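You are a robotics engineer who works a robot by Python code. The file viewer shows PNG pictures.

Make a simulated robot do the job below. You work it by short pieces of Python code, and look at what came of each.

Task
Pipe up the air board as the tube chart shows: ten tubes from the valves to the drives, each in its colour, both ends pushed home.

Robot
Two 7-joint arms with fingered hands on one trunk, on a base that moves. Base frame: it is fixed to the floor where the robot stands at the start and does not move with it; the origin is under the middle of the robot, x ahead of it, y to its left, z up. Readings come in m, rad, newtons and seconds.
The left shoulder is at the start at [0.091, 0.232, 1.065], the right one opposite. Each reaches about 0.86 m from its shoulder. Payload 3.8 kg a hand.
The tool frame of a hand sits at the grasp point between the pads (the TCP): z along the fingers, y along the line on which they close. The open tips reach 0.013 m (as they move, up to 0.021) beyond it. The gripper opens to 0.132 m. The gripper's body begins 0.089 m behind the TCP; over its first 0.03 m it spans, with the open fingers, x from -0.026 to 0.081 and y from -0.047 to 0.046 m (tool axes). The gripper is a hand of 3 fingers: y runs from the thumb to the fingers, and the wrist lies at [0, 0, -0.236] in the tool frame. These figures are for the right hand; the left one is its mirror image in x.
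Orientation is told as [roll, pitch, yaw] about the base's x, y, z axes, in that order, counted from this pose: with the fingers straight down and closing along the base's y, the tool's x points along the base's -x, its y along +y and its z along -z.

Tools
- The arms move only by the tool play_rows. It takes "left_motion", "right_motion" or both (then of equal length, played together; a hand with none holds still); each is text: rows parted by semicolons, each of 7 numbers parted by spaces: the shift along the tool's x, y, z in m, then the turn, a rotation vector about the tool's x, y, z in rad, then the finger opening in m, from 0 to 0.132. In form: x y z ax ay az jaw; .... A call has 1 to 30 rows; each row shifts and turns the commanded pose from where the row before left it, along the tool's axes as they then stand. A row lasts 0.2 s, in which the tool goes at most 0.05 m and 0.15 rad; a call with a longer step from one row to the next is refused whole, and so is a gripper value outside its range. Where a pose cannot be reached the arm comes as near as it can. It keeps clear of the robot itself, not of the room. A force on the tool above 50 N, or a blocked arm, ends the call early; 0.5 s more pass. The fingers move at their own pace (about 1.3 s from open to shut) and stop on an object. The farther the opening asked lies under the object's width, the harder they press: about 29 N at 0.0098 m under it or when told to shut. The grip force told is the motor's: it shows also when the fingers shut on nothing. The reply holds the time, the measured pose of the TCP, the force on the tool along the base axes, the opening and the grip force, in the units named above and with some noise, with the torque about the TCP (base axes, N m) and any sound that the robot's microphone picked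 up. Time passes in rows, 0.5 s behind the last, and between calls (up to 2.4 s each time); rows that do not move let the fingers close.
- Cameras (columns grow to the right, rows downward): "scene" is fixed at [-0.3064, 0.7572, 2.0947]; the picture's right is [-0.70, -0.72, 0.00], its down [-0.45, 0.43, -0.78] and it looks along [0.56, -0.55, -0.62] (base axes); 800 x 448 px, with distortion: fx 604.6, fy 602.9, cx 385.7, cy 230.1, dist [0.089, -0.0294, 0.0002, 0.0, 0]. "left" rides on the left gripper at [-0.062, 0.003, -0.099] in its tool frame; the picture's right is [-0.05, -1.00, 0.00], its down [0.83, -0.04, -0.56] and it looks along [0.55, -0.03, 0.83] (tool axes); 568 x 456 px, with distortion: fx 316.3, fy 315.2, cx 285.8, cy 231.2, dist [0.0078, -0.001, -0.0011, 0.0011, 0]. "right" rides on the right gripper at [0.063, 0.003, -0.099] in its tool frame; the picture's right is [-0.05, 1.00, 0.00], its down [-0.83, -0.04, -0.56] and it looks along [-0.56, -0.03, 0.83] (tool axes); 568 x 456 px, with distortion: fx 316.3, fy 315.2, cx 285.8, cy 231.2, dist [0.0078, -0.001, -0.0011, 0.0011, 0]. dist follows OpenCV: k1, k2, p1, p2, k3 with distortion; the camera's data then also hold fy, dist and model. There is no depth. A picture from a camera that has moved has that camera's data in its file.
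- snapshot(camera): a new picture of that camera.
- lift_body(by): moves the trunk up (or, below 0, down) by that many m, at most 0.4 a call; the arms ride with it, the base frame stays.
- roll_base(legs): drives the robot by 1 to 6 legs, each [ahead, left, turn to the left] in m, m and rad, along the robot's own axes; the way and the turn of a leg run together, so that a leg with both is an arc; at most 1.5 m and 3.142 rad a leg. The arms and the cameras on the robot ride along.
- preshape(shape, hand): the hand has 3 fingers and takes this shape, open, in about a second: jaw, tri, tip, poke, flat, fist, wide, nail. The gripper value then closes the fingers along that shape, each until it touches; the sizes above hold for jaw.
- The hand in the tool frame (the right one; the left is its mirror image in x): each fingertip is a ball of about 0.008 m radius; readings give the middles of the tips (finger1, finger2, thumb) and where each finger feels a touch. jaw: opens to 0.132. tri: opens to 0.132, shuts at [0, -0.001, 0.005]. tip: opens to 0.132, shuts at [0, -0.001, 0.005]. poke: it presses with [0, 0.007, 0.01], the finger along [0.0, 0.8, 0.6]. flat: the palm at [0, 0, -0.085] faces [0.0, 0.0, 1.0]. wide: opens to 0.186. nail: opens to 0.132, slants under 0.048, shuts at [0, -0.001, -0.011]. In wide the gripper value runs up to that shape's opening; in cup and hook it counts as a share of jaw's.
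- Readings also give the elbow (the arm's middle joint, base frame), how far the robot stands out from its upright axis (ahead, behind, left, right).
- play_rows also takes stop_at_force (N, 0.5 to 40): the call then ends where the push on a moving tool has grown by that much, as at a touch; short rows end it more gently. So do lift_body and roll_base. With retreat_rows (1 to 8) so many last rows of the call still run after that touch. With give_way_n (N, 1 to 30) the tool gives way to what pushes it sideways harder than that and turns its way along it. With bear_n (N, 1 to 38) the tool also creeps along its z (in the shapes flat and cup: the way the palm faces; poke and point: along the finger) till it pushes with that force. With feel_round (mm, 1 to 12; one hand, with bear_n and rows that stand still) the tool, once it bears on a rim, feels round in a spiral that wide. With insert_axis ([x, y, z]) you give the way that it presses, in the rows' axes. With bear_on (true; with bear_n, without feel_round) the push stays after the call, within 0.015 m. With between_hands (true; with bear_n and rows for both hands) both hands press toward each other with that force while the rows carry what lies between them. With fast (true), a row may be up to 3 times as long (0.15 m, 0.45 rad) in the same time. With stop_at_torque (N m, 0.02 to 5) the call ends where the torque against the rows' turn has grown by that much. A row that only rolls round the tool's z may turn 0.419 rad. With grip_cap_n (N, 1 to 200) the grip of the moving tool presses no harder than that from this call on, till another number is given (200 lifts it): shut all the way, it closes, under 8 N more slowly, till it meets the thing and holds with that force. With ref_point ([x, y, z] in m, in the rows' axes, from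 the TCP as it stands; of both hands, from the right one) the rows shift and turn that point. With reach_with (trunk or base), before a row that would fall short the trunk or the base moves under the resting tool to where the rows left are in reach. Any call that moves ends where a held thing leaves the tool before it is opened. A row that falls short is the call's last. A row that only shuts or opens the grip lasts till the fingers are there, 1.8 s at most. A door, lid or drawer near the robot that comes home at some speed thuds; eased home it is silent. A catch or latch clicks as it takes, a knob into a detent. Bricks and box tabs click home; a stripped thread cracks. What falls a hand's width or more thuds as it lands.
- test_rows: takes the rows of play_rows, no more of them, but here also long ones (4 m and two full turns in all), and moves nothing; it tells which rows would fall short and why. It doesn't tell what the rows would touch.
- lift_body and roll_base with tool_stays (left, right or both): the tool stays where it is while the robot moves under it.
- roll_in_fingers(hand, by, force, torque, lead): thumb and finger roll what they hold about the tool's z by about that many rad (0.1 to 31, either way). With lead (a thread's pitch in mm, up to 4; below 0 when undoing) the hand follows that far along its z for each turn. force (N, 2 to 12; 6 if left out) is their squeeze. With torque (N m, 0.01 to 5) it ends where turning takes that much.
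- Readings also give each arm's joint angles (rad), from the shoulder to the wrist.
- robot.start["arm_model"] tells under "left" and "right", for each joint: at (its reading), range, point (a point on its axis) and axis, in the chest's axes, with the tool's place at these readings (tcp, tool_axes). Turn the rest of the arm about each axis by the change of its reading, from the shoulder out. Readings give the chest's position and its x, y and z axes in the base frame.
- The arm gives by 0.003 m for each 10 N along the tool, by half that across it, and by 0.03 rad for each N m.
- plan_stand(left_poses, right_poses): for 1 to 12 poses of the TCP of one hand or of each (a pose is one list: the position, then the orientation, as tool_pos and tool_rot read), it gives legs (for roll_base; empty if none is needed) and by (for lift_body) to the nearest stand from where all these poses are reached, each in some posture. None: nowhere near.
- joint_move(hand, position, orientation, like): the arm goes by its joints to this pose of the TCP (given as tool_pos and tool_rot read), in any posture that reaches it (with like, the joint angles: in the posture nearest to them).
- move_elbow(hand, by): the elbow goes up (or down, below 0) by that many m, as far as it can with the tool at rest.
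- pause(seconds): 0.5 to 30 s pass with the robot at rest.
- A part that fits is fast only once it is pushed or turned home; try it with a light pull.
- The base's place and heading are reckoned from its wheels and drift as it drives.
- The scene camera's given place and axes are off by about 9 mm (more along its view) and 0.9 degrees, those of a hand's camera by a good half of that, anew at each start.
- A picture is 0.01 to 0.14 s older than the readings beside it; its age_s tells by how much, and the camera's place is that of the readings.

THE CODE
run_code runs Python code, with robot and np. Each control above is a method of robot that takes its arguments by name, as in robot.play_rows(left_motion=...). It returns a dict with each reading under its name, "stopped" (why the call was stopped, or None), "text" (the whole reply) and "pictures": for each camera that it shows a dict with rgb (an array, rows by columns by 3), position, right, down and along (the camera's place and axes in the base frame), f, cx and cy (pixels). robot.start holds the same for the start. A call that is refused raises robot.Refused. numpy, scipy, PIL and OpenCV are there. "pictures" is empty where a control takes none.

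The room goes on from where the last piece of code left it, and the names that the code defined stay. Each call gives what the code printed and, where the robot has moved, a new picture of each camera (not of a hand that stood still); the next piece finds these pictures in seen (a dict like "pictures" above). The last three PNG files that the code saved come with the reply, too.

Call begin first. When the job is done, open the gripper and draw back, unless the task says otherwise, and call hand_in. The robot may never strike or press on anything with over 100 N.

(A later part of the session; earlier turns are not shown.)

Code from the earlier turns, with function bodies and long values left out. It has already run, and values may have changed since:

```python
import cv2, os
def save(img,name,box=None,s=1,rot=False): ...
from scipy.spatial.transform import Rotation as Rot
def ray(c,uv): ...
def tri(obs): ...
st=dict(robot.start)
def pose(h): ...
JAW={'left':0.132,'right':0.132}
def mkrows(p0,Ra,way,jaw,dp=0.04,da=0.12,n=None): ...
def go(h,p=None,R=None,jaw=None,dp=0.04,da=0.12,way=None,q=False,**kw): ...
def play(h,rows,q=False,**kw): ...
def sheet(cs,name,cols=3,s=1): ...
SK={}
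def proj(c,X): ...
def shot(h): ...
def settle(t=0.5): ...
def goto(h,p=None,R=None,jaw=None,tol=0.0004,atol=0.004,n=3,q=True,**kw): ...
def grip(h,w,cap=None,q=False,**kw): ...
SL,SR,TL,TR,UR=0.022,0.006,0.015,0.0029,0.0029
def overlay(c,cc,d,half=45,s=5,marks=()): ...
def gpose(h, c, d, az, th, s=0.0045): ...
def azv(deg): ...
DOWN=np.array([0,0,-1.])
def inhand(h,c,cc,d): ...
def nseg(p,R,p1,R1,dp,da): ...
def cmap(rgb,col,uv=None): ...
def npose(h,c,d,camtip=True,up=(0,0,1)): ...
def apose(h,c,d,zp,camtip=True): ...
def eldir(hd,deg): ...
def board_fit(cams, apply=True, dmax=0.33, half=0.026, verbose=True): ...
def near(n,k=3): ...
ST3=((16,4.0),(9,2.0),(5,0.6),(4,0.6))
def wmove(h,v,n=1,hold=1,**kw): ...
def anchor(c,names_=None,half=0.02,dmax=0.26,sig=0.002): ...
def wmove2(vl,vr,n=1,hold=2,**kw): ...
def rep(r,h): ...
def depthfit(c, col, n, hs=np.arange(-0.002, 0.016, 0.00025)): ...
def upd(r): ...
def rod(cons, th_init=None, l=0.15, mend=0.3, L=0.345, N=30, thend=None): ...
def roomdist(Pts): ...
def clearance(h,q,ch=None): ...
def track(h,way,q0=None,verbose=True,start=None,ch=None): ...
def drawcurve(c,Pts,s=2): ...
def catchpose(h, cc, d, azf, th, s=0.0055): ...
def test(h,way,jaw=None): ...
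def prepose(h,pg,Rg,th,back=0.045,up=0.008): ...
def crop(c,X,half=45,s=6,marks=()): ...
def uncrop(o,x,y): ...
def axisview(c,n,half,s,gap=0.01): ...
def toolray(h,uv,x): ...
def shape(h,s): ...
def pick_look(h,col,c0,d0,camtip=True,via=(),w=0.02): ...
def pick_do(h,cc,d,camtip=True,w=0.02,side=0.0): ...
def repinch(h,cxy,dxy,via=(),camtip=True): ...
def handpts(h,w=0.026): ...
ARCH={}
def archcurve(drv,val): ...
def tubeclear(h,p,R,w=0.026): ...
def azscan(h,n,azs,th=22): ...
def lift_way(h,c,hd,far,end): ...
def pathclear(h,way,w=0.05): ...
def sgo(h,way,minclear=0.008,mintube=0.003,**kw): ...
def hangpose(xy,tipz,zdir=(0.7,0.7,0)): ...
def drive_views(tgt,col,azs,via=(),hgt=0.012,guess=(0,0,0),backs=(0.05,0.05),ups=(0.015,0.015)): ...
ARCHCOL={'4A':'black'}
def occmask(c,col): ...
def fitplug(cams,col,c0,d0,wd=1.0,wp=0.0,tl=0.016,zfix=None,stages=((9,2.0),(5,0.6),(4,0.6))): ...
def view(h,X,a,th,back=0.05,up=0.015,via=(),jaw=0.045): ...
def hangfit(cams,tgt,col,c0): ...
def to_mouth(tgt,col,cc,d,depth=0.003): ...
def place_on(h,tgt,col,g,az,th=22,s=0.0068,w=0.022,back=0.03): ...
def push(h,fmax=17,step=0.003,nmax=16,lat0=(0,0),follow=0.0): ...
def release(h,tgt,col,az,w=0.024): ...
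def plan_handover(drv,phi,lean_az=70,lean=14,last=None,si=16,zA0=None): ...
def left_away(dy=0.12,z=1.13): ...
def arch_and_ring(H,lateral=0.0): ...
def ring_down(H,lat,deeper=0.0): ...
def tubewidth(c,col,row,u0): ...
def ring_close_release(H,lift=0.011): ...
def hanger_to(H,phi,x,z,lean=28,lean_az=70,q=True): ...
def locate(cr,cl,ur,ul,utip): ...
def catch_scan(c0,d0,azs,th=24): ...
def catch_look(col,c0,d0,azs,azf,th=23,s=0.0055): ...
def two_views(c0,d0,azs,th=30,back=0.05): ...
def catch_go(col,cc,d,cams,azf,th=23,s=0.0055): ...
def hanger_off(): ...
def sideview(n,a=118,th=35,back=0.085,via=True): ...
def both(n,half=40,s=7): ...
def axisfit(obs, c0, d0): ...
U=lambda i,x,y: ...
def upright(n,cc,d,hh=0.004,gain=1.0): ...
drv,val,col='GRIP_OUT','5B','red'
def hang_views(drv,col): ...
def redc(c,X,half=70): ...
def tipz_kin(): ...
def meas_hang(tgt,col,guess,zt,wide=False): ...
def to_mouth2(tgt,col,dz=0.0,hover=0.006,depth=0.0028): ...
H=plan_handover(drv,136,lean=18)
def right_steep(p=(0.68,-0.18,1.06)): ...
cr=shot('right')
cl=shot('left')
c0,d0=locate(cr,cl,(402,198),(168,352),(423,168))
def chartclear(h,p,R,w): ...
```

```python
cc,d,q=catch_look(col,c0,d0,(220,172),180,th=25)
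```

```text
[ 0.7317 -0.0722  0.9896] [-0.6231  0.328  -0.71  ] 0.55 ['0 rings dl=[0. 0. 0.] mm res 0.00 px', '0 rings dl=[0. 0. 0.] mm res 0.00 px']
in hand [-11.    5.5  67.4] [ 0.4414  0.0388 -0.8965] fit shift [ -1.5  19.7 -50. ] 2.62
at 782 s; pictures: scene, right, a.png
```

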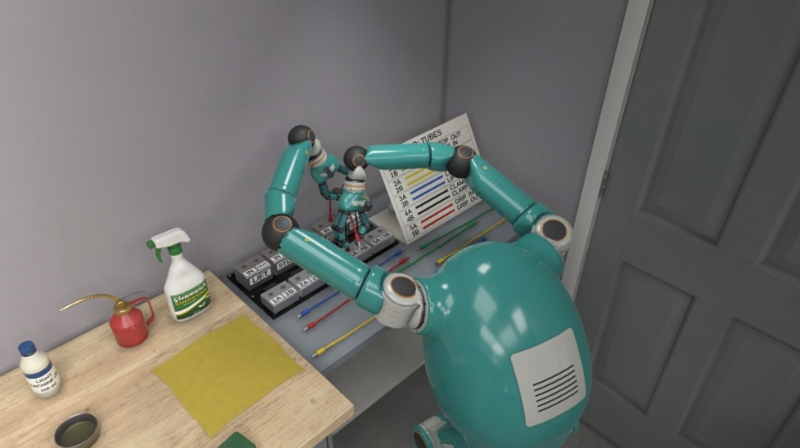

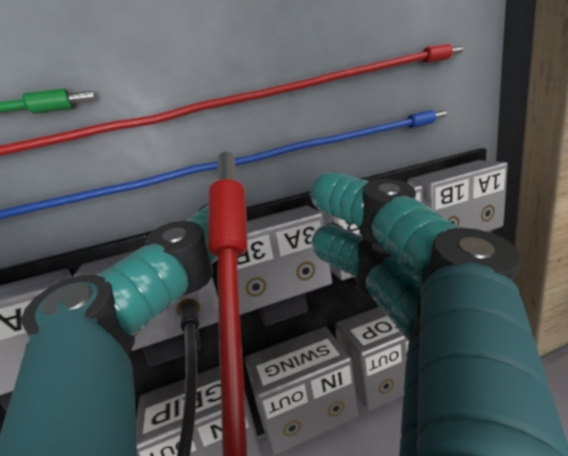

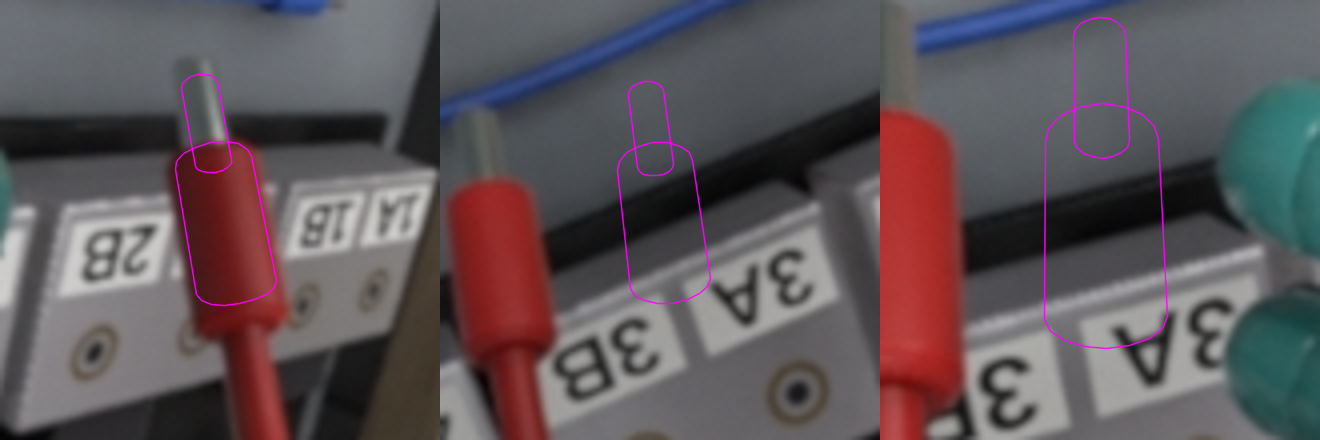

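```python
p,R=pose('right');pp,_=prepose('right',p,R,25,0.06,0.005)
sgo('right',[(pp,R)],jaw=0.05,dp=0.01);settle(1)
def cmask(rgb,col):
    h=cv2.cvtColor(np.asarray(rgb).astype(np.uint8),cv2.COLOR_RGB2HSV).astype(int);H_,S_,V_=h[...,0],h[...,1],h[...,2]
    if col=='red': return ((H_<8)|(H_>170))&(S_>120)&(V_>35)
    if col=='yellow': return (H_>18)&(H_<34)&(S_>140)&(V_>50)
    if col=='green': return (H_>52)&(H_<76)&(S_>110)&(V_>30)
    if col=='blue': return (H_>102)&(H_<125)&(S_>110)&(V_>40)
def blob(c,col,X,rad=110):
    m=cv2.morphologyEx(cmask(c['rgb'],col).astype(np.uint8),cv2.MORPH_CLOSE,np.ones((5,5),np.uint8));dt=cv2.distanceTransform(m,cv2.DIST_L2,5)
    u=proj(c,X)[0];yy,xx=np.mgrid[:m.shape[0],:m.shape[1]];dt=dt*(np.hypot(xx-u[0],yy-u[1])<rad)
    mx=dt.max();n,lab=cv2.connectedComponents((dt>0.8*mx).astype(np.uint8));i=np.unravel_index(dt.argmax(),dt.shape);s=lab==lab[i]
    return np.array([xx[s].mean(),yy[s].mean()]),mx
cA=anchor(shot('right'),dmax=0.3);print(blob(cA,col,c0))
cl=shot('left')
```

```text
(array([244.8588, 279.2941]), np.float32(12.0))
at 785 s; pictures: scene, right
```

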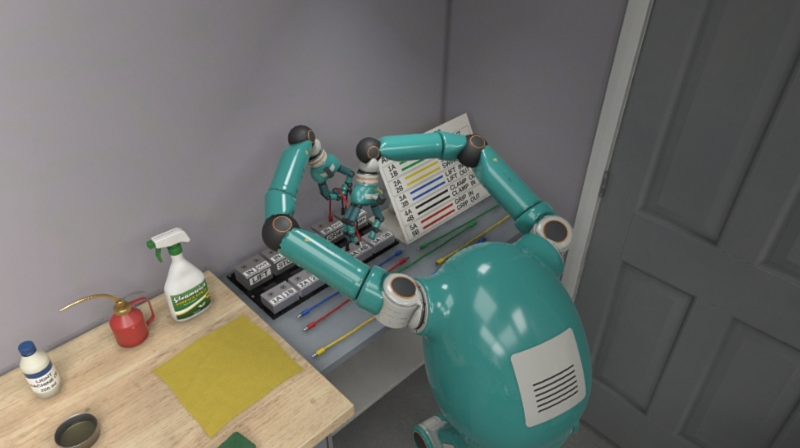

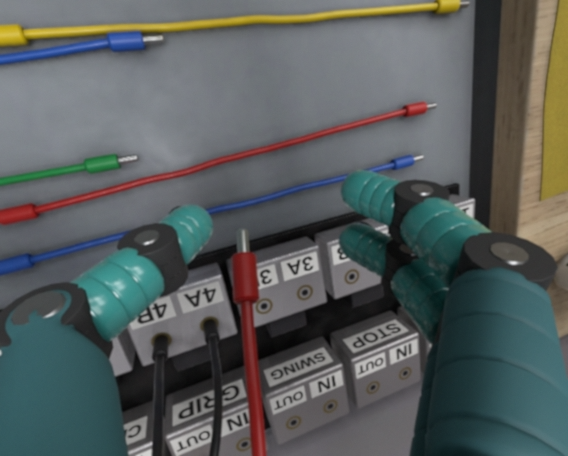

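```python
def blob3d(c,col,X,rad=110):
    u,mx=blob(c,col,X,rad);o,dd=ray(c,u);return o+dd*(316*SR/mx)/(dd@np.array(c['along'])),u
def catch_measure(col,c0,d0,azs,th=30,back=0.05):
    cams=[];obs=[]
    for a in azs:
        pg,Rg=catchpose('right',c0,d0,a,th)
        sgo('right',[prepose('right',pg,Rg,th,back)],jaw=0.05);settle();c=anchor(shot('right'),dmax=0.3);cams.append(c)
        c0,u=blob3d(c,col,c0);obs.append((c,u))
    X,res=tri(obs);cc,d,e=fitplug(cams,col,X,d0,stages=ST3);print('blob',X,np.round(res,4),'fit',cc,d,'%.2f'%e,[c['anch'] for c in cams])
    save(np.hstack([overlay(c,cc,d,55,4) for c in cams]),'b.png');return cams,cc,d,e
c0,_=blob3d(cA,col,c0);print(c0)
cams,cc,d,e=catch_measure(col,c0,d,(222,176))
if e<0.2: q=catch_go(col,cc,d,cams,182,25)
```

```text
[ 0.7254 -0.0996  1.0069]
blob [ 0.7226 -0.1017  1.0093] [0.0006 0.0006] fit [ 0.7221 -0.1015  1.0089] [-0.7019  0.2247 -0.6759] 0.11 ['0 rings dl=[0. 0. 0.] mm res 0.00 px', '0 rings dl=[0. 0. 0.] mm res 0.00 px']
in hand [-1.   5.1  4.5] [0.3846 0.012  0.923 ] fit shift [ 1.5  1.  -0.1] 0.09 GP [0.     0.0027 0.0046]
at 794 s; pictures: scene, right, b.png, a.png
```

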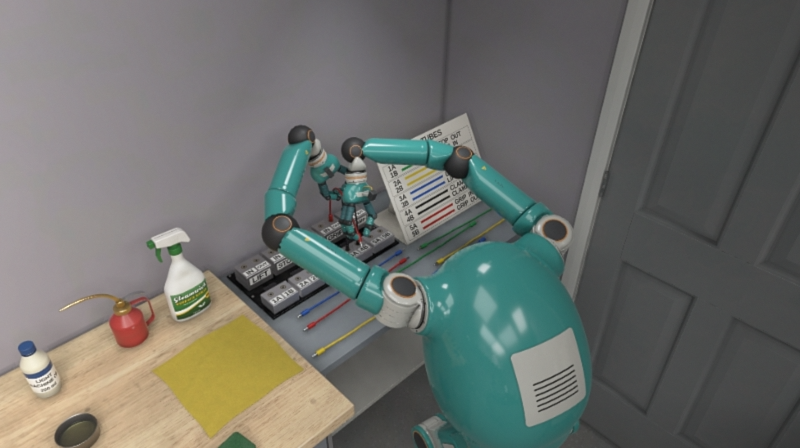

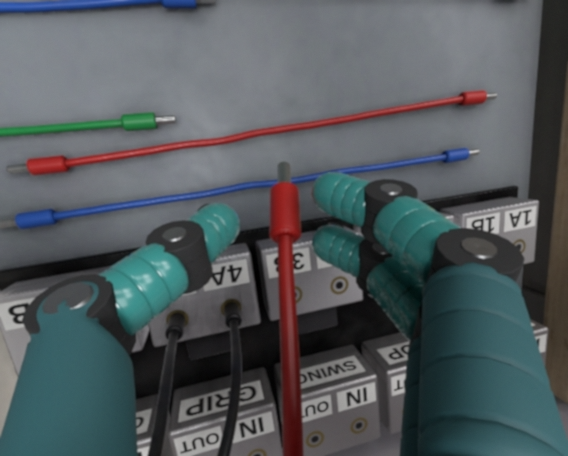

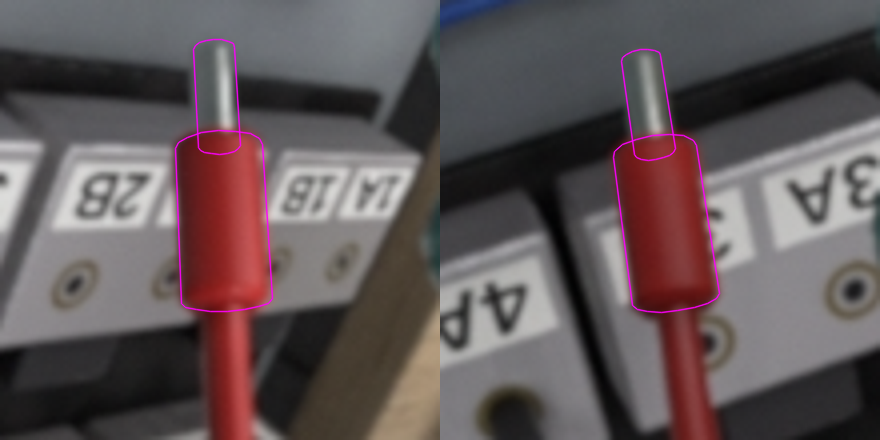

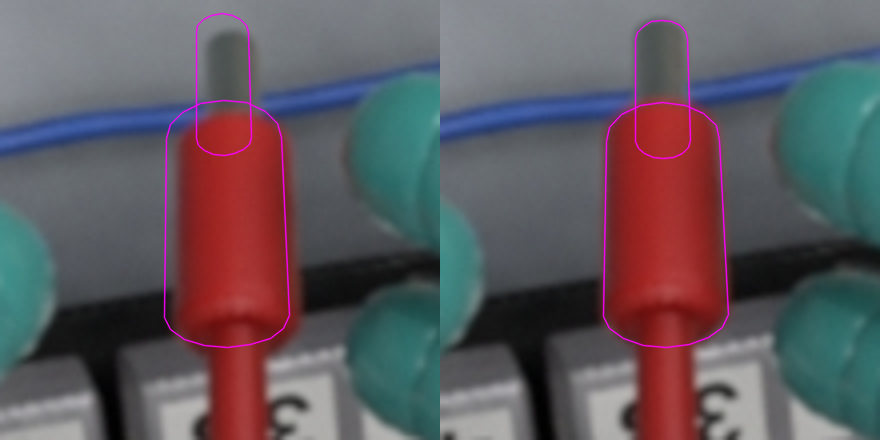

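```python
r=grip('right',0.002,cap=8,q=True);rep(r,'right');settle()
def carry_pose(drv,phi,r,z,tilt,az,th=24):
    u=azv(phi);d=u*np.sin(np.radians(tilt))+DOWN*np.cos(np.radians(tilt));c=SK[drv]+u*r;c[2]=z
    return catchpose('right',c,d,az,th)
def check(h,way,w=0.003):
    track(h,way);p,R=pose(h);best=(9,)
    for r_ in mkrows(p,R,way,0,dp=0.015):
        p=p+R@np.array(r_[:3]);R=R@Rot.from_rotvec(r_[3:6]).as_matrix();best=min(best,chartclear(h,p,R,w)[:1])
    print(' chart',best,'tubes',pathclear(h,way,w),test(h,way,JAW[h])[:200])
pg,Rg=gpose('right',SK[val]+[0,0,0.038],DOWN,azv(140),np.radians(24),0.0055)
way=[carry_pose(drv,180,0.235,1.035,40,178),carry_pose(drv,198,0.225,1.035,35,165),carry_pose(drv,208,0.2,0.99,18,148),(pg+[-0.004,0.003,0.015],Rg),(pg,Rg)]
check('right',way)
```

```text
p [ 0.7276 -0.1072  1.0159] F [-0.02, 0.21, -0.1] w 0.0054 g 3.7   [None, [-0.0084, 0.0079, 0.0036], [-0.0019, -0.0019, 0.0036]]
track right margin 0.01 err 0.0000 clear 0.046 hand-chart [ 2.46  0.57 -1.58  1.56  1.59 -1.56  0.36] [ 0.61 -0.47  1.19]
 chart (np.float64(0.0191),) tubes (np.float64(0.03073906076595447), '4B at z0.99 toolz -47') every row is in reach
at 796 s; pictures: scene, right
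```

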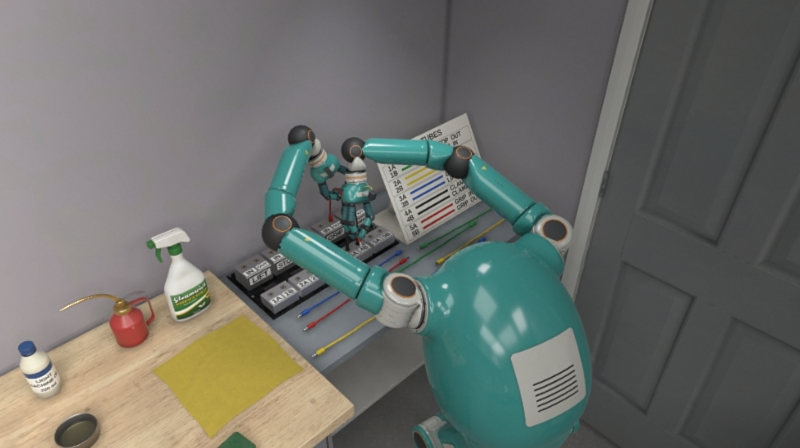

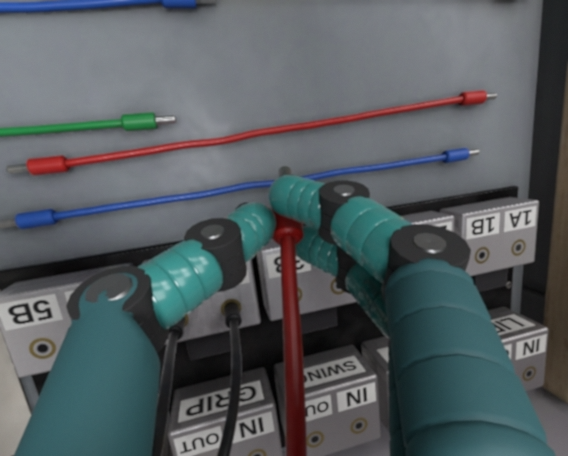

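```python
r=grip('right',0.002,q=True);rep(r,'right');print(r['right_fingertips'])
if r['right_touch'] is None or any(t is None for t in r['right_touch']):
    grip('right',0.02,q=True);settle(0.7)
    c=anchor(shot('right'),dmax=0.3);c2,d2,e=fitplug([c],col,cc,d,wp=0.5,wd=4);print(inhand('right',c,c2-d2*0.0055,d2),e)
    p,R=pose('right');goto('right',p+R@[-0.003,0.001,0.001],R,n=2)
    c=anchor(shot('right'),dmax=0.3);c2,d2,e=fitplug([c],col,cc,d,wp=0.5,wd=4);print(inhand('right',c,c2-d2*0.0055,d2),e)
    r=grip('right',0.002,cap=8,q=True);r=grip('right',0.002,q=True);rep(r,'right');print(r['right_fingertips'])
```

```text
p [ 0.7276 -0.1072  1.0159] F [-0.08, 0.2, 0.22] w 0.0033 g 3.4   [[0.0056, 0.0039, 0.0105], [-0.0077, 0.009, 0.0039], [-0.002, -0.0023, 0.0041]]
[[0.012, 0.0065, 0.004], [-0.0117, 0.0146, 0.0057], [0.0008, -0.0087, 0.0038]]
at 796 s; pictures: scene
```

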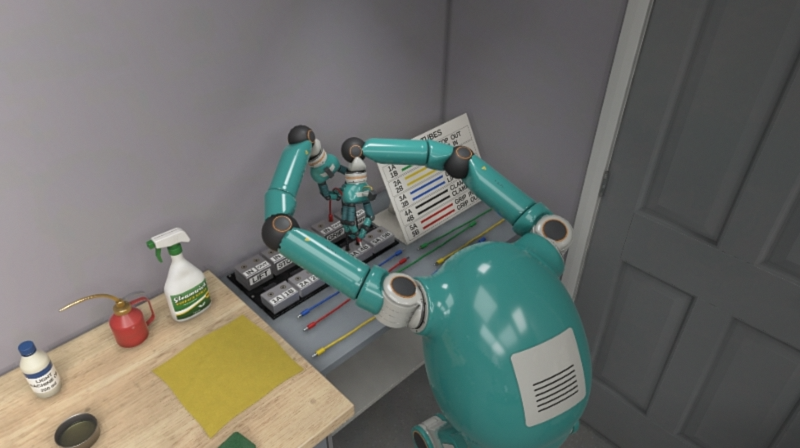

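```python
grip('right',0.02,q=True);settle(0.7)
c=anchor(shot('right'),dmax=0.3);c2,d2,e=fitplug([c],col,cc,d,wp=0.5,wd=4);print(inhand('right',c,c2-d2*0.0055,d2),e)
p,R=pose('right');goto('right',p+R@[-0.0025,0.001,0.0005],R,n=2)
c=anchor(shot('right'),dmax=0.3);c2,d2,e=fitplug([c],col,cc,d,wp=0.5,wd=4);print(inhand('right',c,c2-d2*0.0055,d2),e)
r=grip('right',0.002,cap=8,q=True);r=grip('right',0.002,q=True);rep(r,'right');print(r['right_fingertips'])
```

```text
(array([-0.0018,  0.005 ,  0.0055]), array([0.4062, 0.0125, 0.9137])) 0.07612275236465454
(array([-0.0001,  0.0024,  0.005 ]), array([0.4159, 0.0082, 0.9094])) 0.07604754157802565
  p [ 0.7297 -0.1054  1.0155] F [0.17, 0.08, 0.38] w 0.0046 g 8.2   [[0.0075, 0.0059, 0.0051], [-0.0058, 0.0047, 0.0039], [0.0002, -0.0029, 0.0035]]
[[0.013, 0.0101, 0.0047], [-0.0123, 0.0062, 0.005], [-0.0002, -0.0085, 0.0023]]
at 803 s; pictures: scene
```

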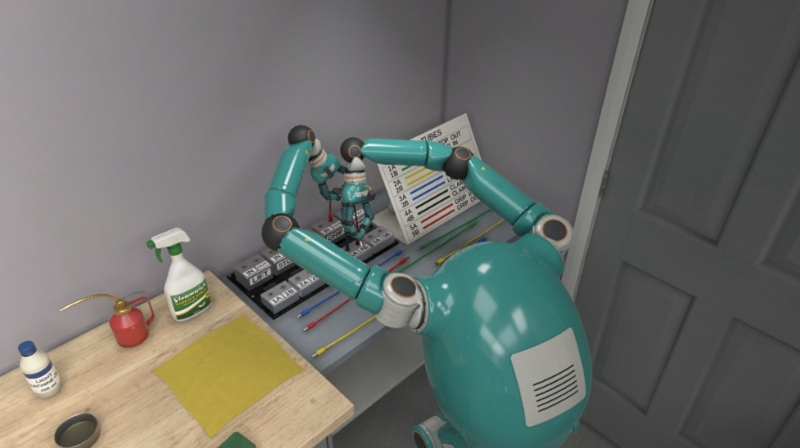

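```python
def hanger_off():
    play('left',[[0,0,0,0,0,0,w] for w in (0.008,0.016,0.03,0.045,0.045)],q=True)
    p,R=pose('left');way=[(p-R[:,2]*0.02+[0.004,0,0],R),(p-R[:,2]*0.05+[0.015,0.005,0],R),(p-R[:,2]*0.06+[0.02,0.06,0],R)]
    r=go('left',way=way,dp=0.012,q=True);settle()
hanger_off();rep(st,'right')
sheet([shot('right'),shot('left')],'a.png',2)
```

```text
p [ 0.7297 -0.1054  1.0155] F [-0.28, 0.11, 0.19] w 0.0046 g 7.7   [[0.0071, 0.0062, 0.0052], [-0.0062, 0.0039, 0.003], [-0.0004, -0.0023, 0.003]]
at 809 s; pictures: scene, left, a.png
```

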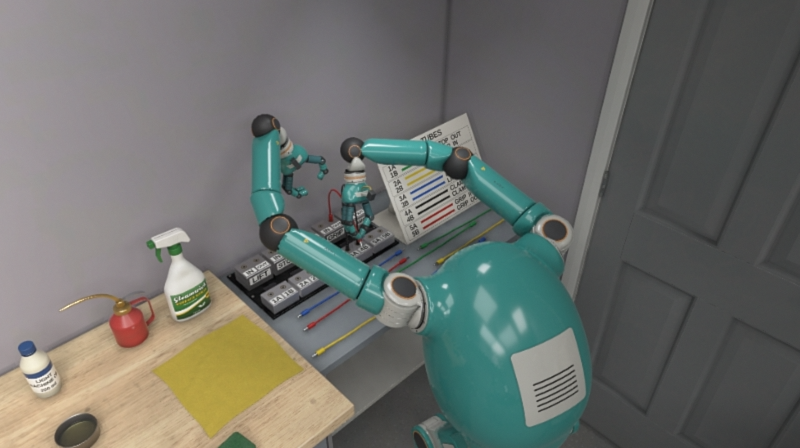

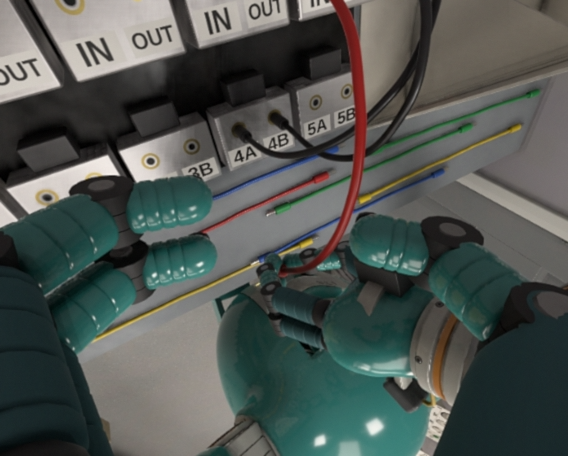

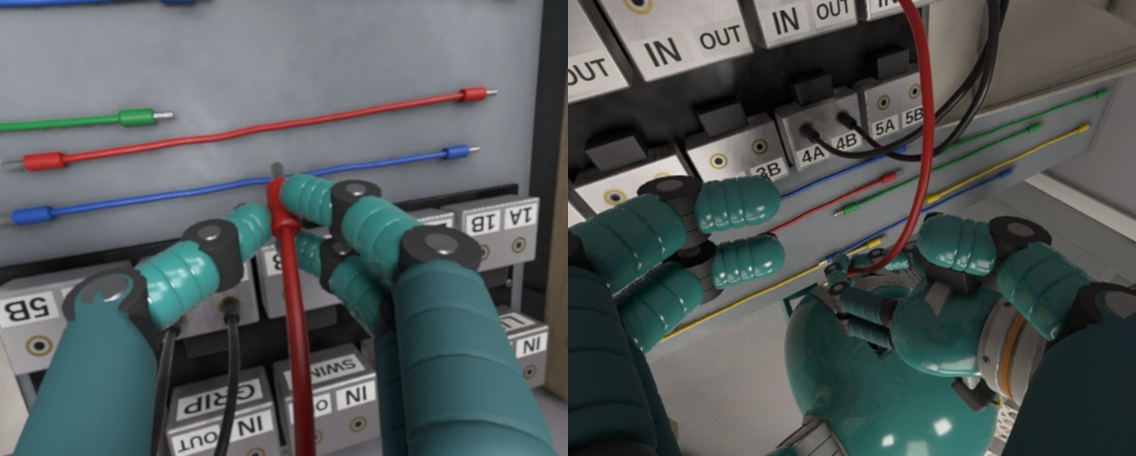

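```python
r=sgo('right',way[:2],dp=0.012,da=0.06);settle();rep(st,'right')
sheet([shot('right'),shot('left')],'a.png',2)
```

```text
p [ 0.7348 -0.2404  1.0439] F [0.39, 0.17, 0.14] w 0.0030 g 5.8   [[0.0073, 0.0058, 0.0062], [-0.0058, 0.0048, 0.0028], [0.0016, -0.0024, 0.0039]]
at 813 s; pictures: scene, right, a.png
```

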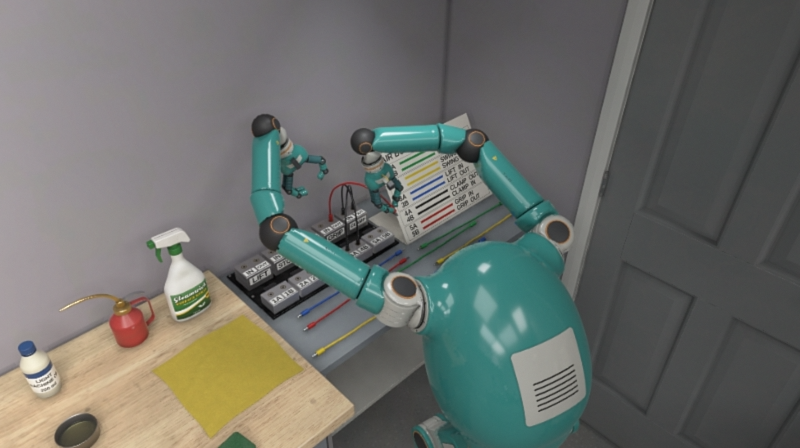

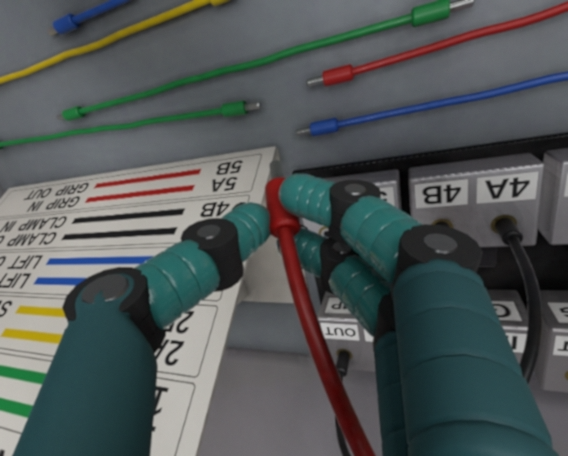

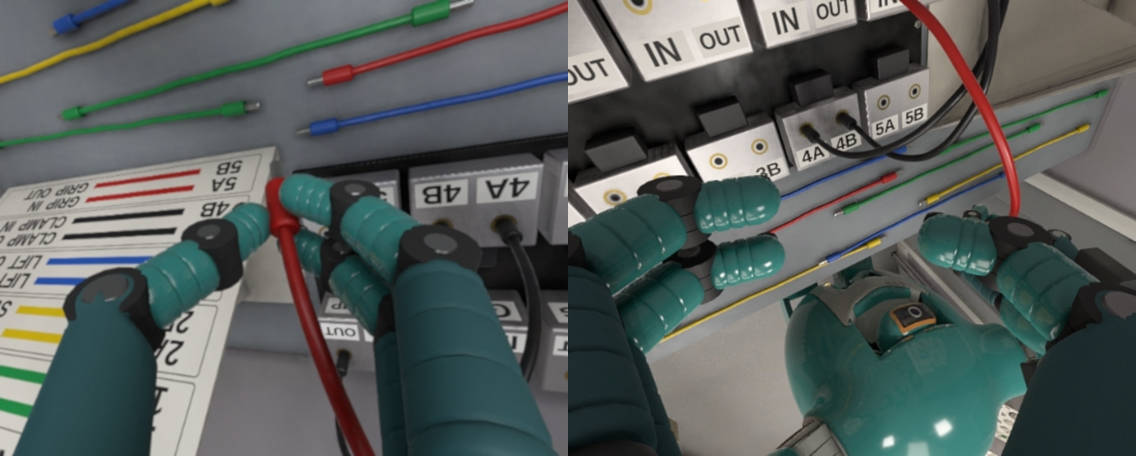

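```python
JAW['right']=0.0012
r=play('right',[[0,0,0,0,0,0,0.0012]]*3,q=True);rep(r,'right')
r=sgo('right',way[2:3],dp=0.01,da=0.05);settle();rep(st,'right');a=shot('right')
sheet([a,shot('left')],'a.png',2)
```

```text
p [ 0.7348 -0.2404  1.0439] F [-0.04, -0.01, -0.03] w 0.0030 g 5.4   [[0.0072, 0.006, 0.0058], [-0.0053, 0.0056, 0.0026], [0.001, -0.003, 0.0039]]
  p [ 0.7713 -0.2668  0.9999] F [-0.24, 0.06, 0.12] w 0.0030 g 5.9   [[0.0065, 0.0063, 0.0064], [-0.0061, 0.0053, 0.003], [0.0017, -0.0023, 0.0039]]
at 816 s; pictures: scene, right, a.png
```

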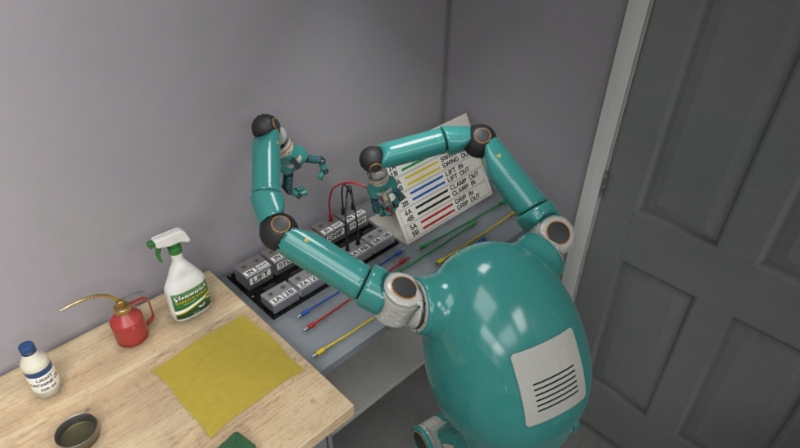

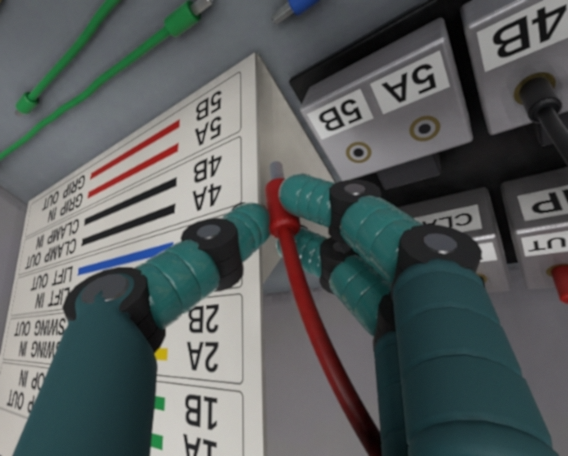

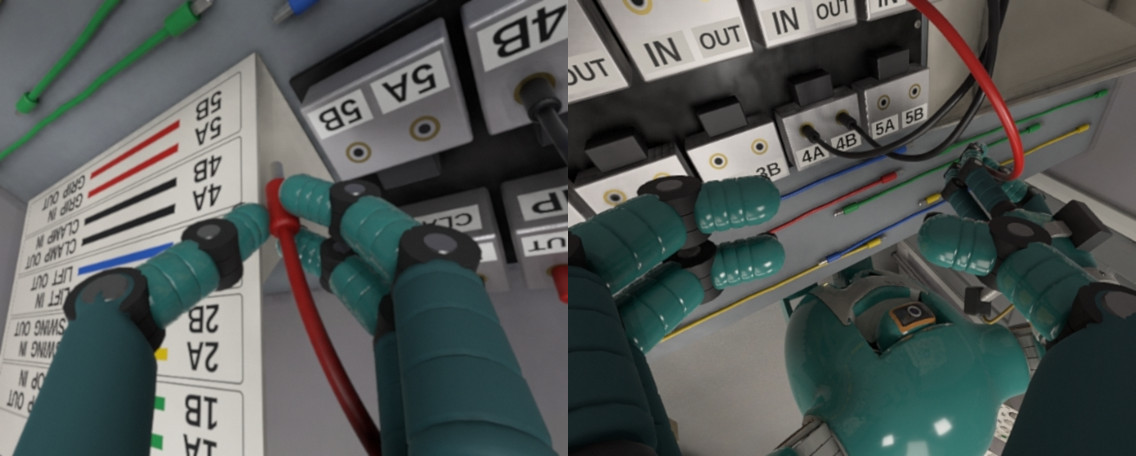

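```python
r=sgo('right',way[3:],dp=0.008,da=0.05);settle();rep(st,'right')
shape('left','jaw')
X=SK[val]+[0,0,0.03]
for a,th,b in((78,38,0.17),(78,38,0.19),(75,38,0.19),(80,42,0.19)):
    pg_,Rg_=gpose('left',X,DOWN,azv(a),np.radians(th));w=[(pg_+azv(a)*(b+0.02)+[0,0,0.1],Rg_),(pg_+azv(a)*b+[0,0,0.008],Rg_)]
    track('left',w);print(a,th,test('left',w,0.07)[:150],pathclear('left',w,0.07))
```

```text
p [ 0.8127 -0.2636  0.9385] F [0.0, -0.03, -0.16] w 0.0029 g 5.7   [[0.007, 0.0054, 0.0059], [-0.0061, 0.0048, 0.0027], [0.0009, -0.003, 0.0041]]
track left margin 0.20 err 0.0000 clear 0.050 cam-drives [ 1.96  1.52 -1.35  1.66 -0.81  1.19  0.52] [0.67 0.25 1.12]
78 38 every row is in reach (np.float64(0.018937152975697764), '4A at z0.94 toolz 5')
track left margin 0.20 err 0.0000 clear 0.049 cam-drives [ 1.95  1.55 -1.35  1.64 -0.78  1.22  0.46] [0.66 0.25 1.12]
78 38 every row is in reach (np.float64(0.0376749299573937), '4A at z0.94 toolz 5')
track left margin 0.19 err 0.0000 clear 0.048 cam-drives [ 1.97  1.5  -1.38  1.56 -0.76  1.27  0.39] [0.67 0.24 1.12]
75 38 every row is in reach (np.float64(0.03800252383779808), '4A at z0.94 toolz 5')
track left margin 0.20 err 0.0000 clear 0.043 cam-drives [ 1.9   1.6  -1.34  1.69 -0.72  1.15  0.44] [0.65 0.27 1.12]
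80 42 every row is in reach (np.float64(0.038789986341551654), '4A at z0.94 toolz 5')
at 820 s; pictures: scene, right, left
```

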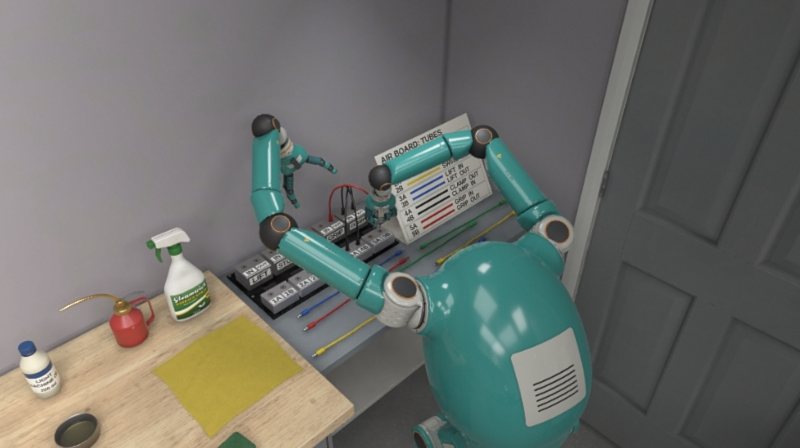

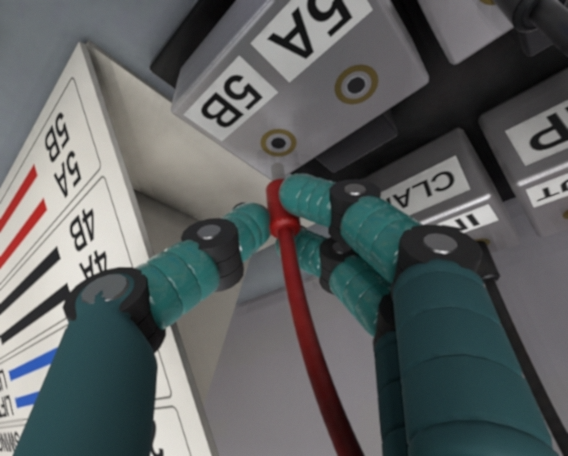

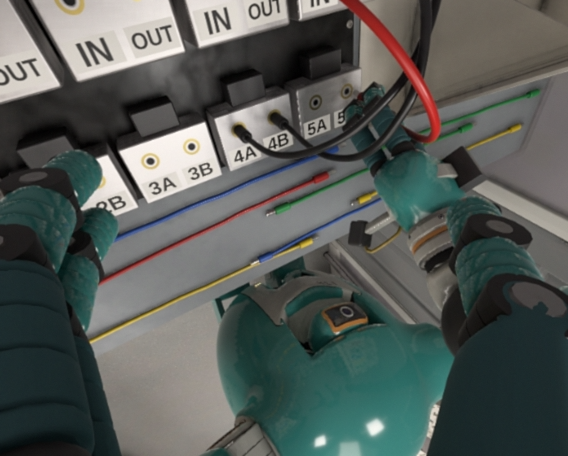

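```python
ARCH[val]=archcurve(drv,val);ARCHCOL[val]=col
grip('left',0.07,q=True)
p,R=pose('left');sgo('left',[(p+[0,0.05,0],R)])
sideview(val,76,38,0.18);del ARCH[val]
cr,cl,k=both(val,28,10)
def fit_held(n,col,cr,cl,c0=None,d0=DOWN):
    c0=SK[n]+[0,0,0.038] if c0 is None else c0
    cc,d,e=fitplug([cr,cl],col,c0,d0,stages=ST3);print('tip',np.round((cc+d*0.026-SK[n])*1000,1),d,'%.2f'%e,inhand('right',cr,cc,d))
    hl=int(round(0.026*316/np.linalg.norm(cl['position']-cc)));sl=max(1,280//hl)
    a=overlay(cr,cc,d,70,4,[SK[n]]);b=cv2.resize(overlay(cl,cc,d,hl+8,sl,[SK[n]]),(560,560))
    save(np.hstack([a,b]),'b.png');return cc,d
cc,d=fit_held(val,col,cr,cl)
```

```text
2 rings dl=[-0.  -0.3 -0.4] mm res 0.05 px | 2 rings dl=[-0.9 -0.7 -0.4] mm res 0.09 px
tip [ 1.6 -2.3 11.7] [ 0.0119 -0.1089 -0.994 ] 0.26 (array([0.0002, 0.0027, 0.011 ]), array([ 0.3302, -0.0776,  0.9407]))
at 827 s; pictures: scene, left, a.png, b.png
```

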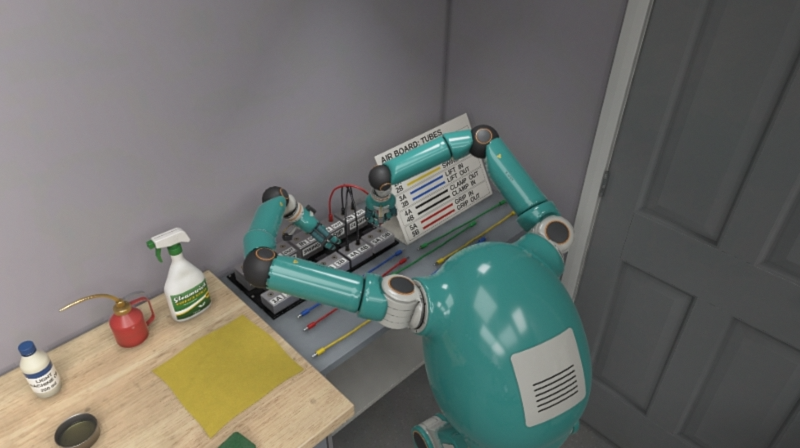

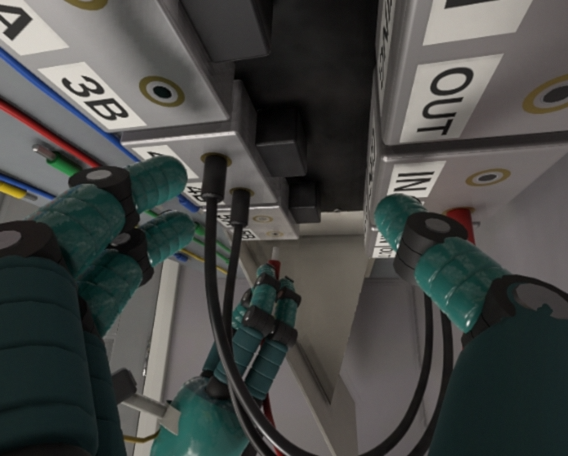

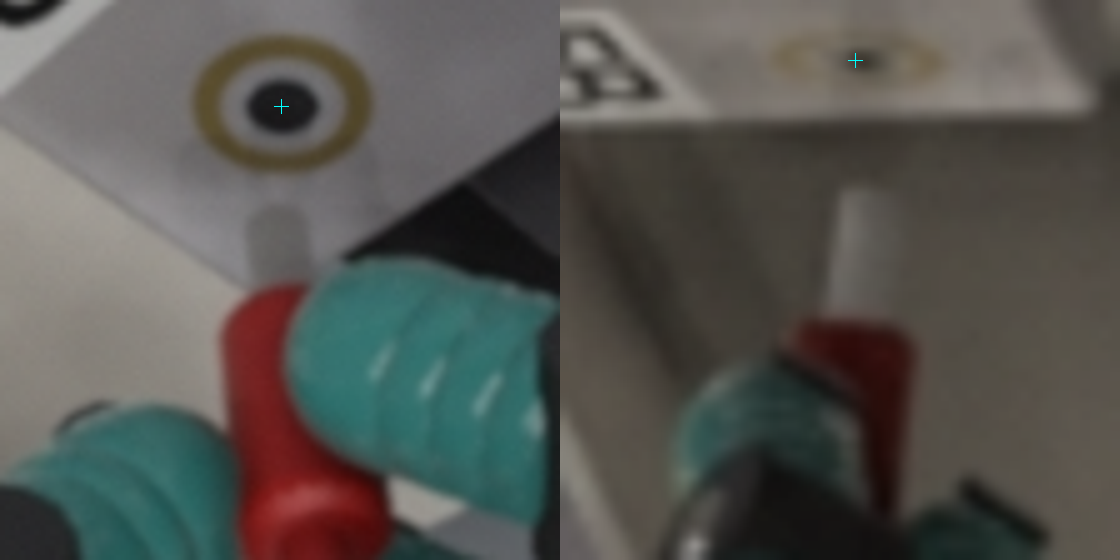

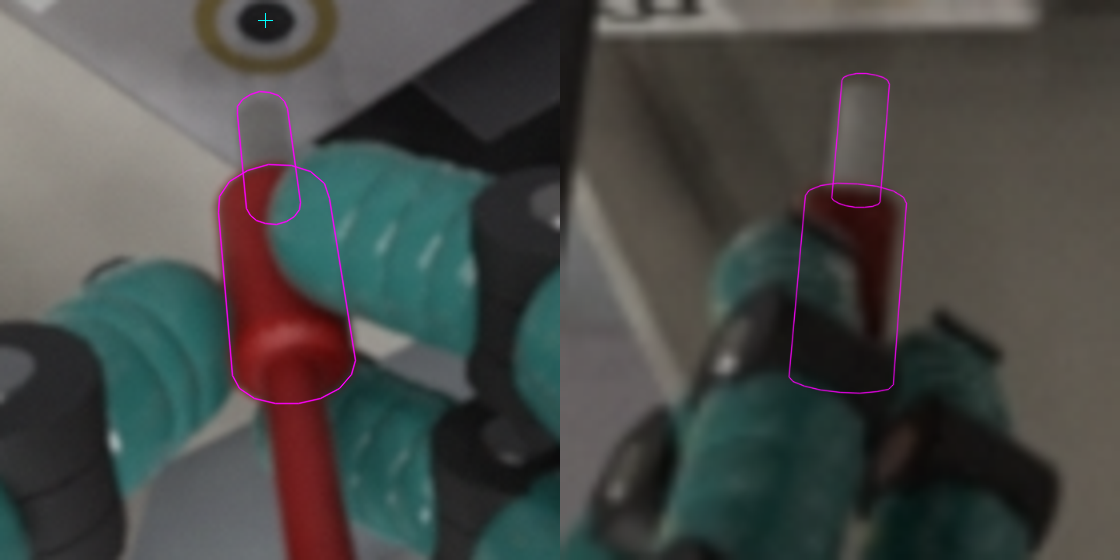

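```python
p,R=pose('right');ax=np.cross(d,DOWN);Q=Rot.from_rotvec(ax).as_matrix();tip=cc+d*0.026
for hh,w in((0.004,0.003),(-0.016,0.003),(-0.016,0.02)): print(chartclear('right',SK[val]+[0,0,hh]+Q@(p-tip),Q@R,w))
cc1,d1=upright(val,cc,d)
cr,cl,k=both(val,28,10);cc,d=fit_held(val,col,cr,cl,cc1,d1);print((cc1+d1*0.026-SK[val])*1000)
```

```text
(np.float64(0.0153), array([ 0.   , -0.042, -0.045,  0.012]), np.float64(-0.303))
(np.float64(0.0122), array([ 0.   , -0.042, -0.045,  0.012]), np.float64(-0.303))
(np.float64(0.0101), array([ 0.   , -0.046, -0.045,  0.012]), np.float64(-0.306))
 turn 6.3 deg, clear (np.float64(0.037260721604539415), '4B at z0.98 toolz -47')
2 rings dl=[-0.1 -0.3 -0.5] mm res 0.05 px | 2 rings dl=[-0.6 -0.7 -0.4] mm res 0.09 px
tip [ 3.8 -0.3  5.8] [ 0.1019 -0.072  -0.9922] 0.21 (array([0.0009, 0.0048, 0.0107]), array([ 0.21  , -0.0676,  0.9754]))
[ 0.0596 -0.3976  5.275 ]
at 831 s; pictures: scene, right, a.png, b.png
```

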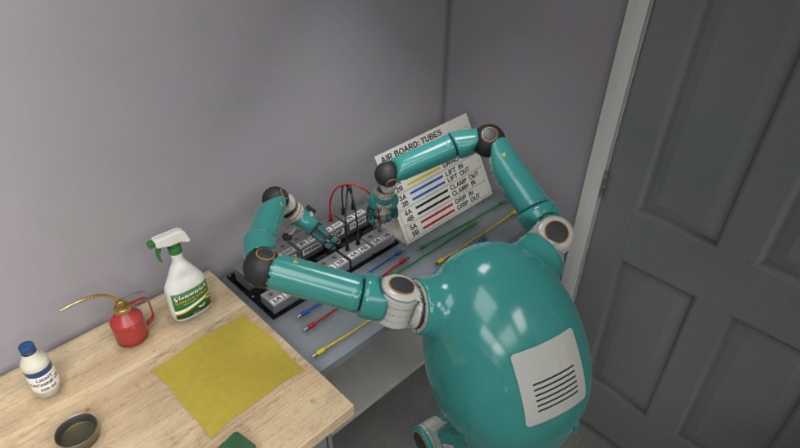

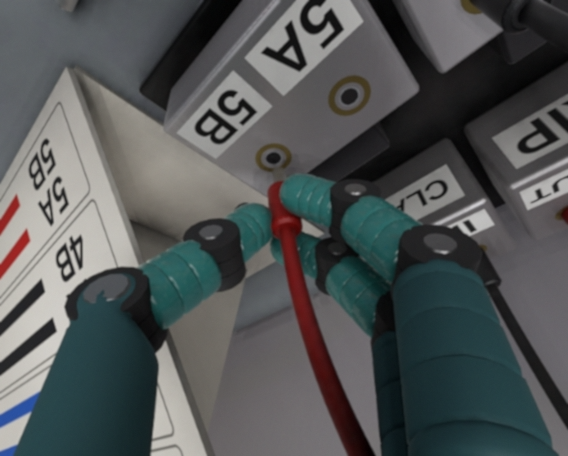

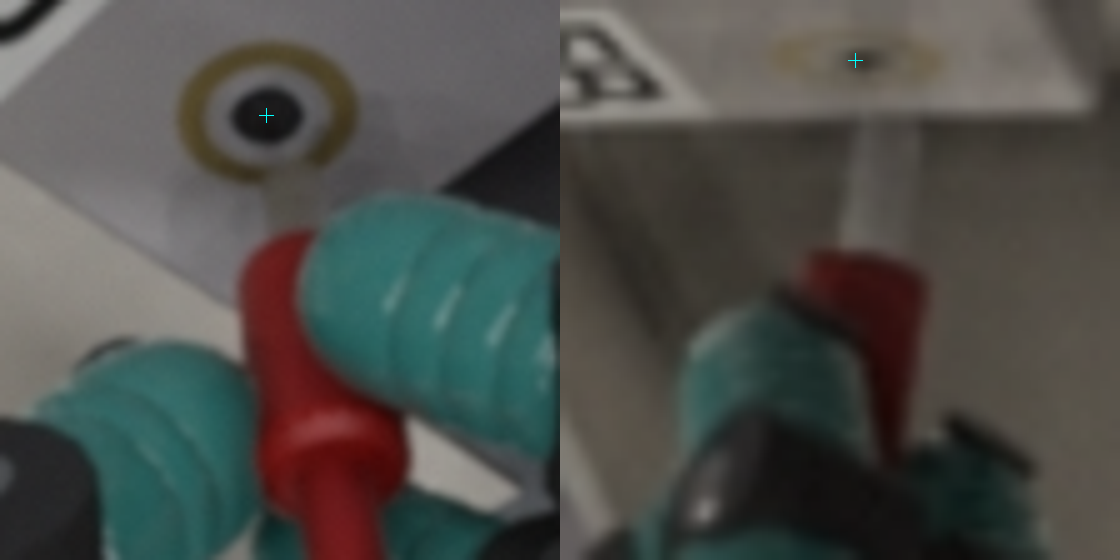

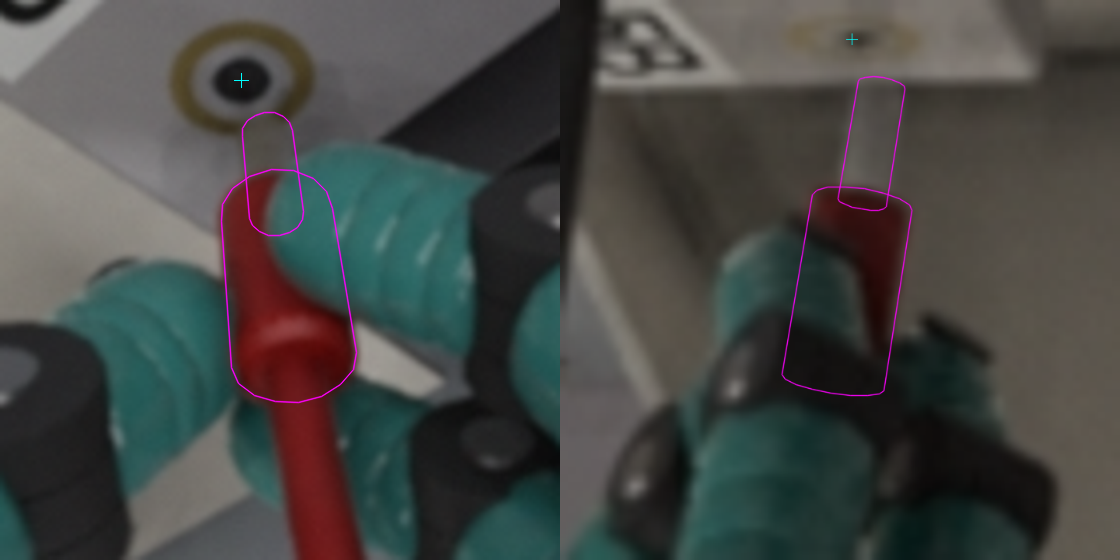

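```python
r=settle();rep(r,'right');print(r['right_fingertips'])
```

```text
p [ 0.8125 -0.2663  0.933 ] F [-0.53, 0.3, -0.4] w 0.0028 g 8.0   [[0.0066, 0.007, 0.0061], [-0.0056, 0.0051, 0.0023], [0.0005, -0.0019, 0.0035]]
[[0.013, 0.0101, 0.0047], [-0.0118, 0.0055, 0.0038], [0.0001, -0.0085, 0.0025]]
at 832 s; pictures: scene
```

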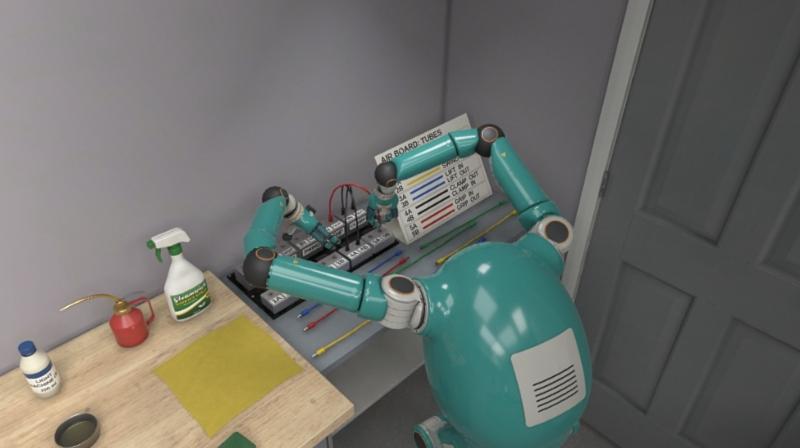

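```python
p,R=pose('right');ax=np.cross(d,DOWN);Q=Rot.from_rotvec(ax*0.8).as_matrix();tip=cc+d*0.026
for hh,w in((0.004,0.003),(-0.016,0.003),(-0.016,0.02)): print(chartclear('right',SK[val]+[0,0,hh]+Q@(p-tip),Q@R,w))
cc1,d1=upright(val,cc,d,0.003,0.8)
cr,cl,k=both(val,28,10);cc,d=fit_held(val,col,cr,cl,cc1,d1);print((cc1+d1*0.026-SK[val])*1000);rep(st,'right')
```

```text
(np.float64(0.0104), array([ 0.   , -0.042, -0.045,  0.012]), np.float64(-0.308))
(np.float64(0.007), array([ 0.   , -0.042, -0.045,  0.012]), np.float64(-0.308))
(np.float64(0.0051), array([ 0.   , -0.046, -0.045,  0.012]), np.float64(-0.311))
 turn 5.7 deg, clear (np.float64(0.04196857238369894), '4B at z0.98 toolz -47')
2 rings dl=[-0.1 -0.3 -0.5] mm res 0.05 px | 1 rings dl=[-0.7 -1.8 -0.2] mm res 0.03 px
tip [-2.1 -0.5  1.4] [ 0.0105 -0.0232 -0.9997] 0.21 (array([0.0001, 0.0049, 0.0102]), array([ 0.2111, -0.0719,  0.9748]))
[-2.4461  1.0298  0.7474]
  p [ 0.8094 -0.2668  0.9284] F [-0.4, 0.4, 0.0] w 0.0028 g 7.6   None
at 837 s; pictures: scene, right, a.png, b.png
```

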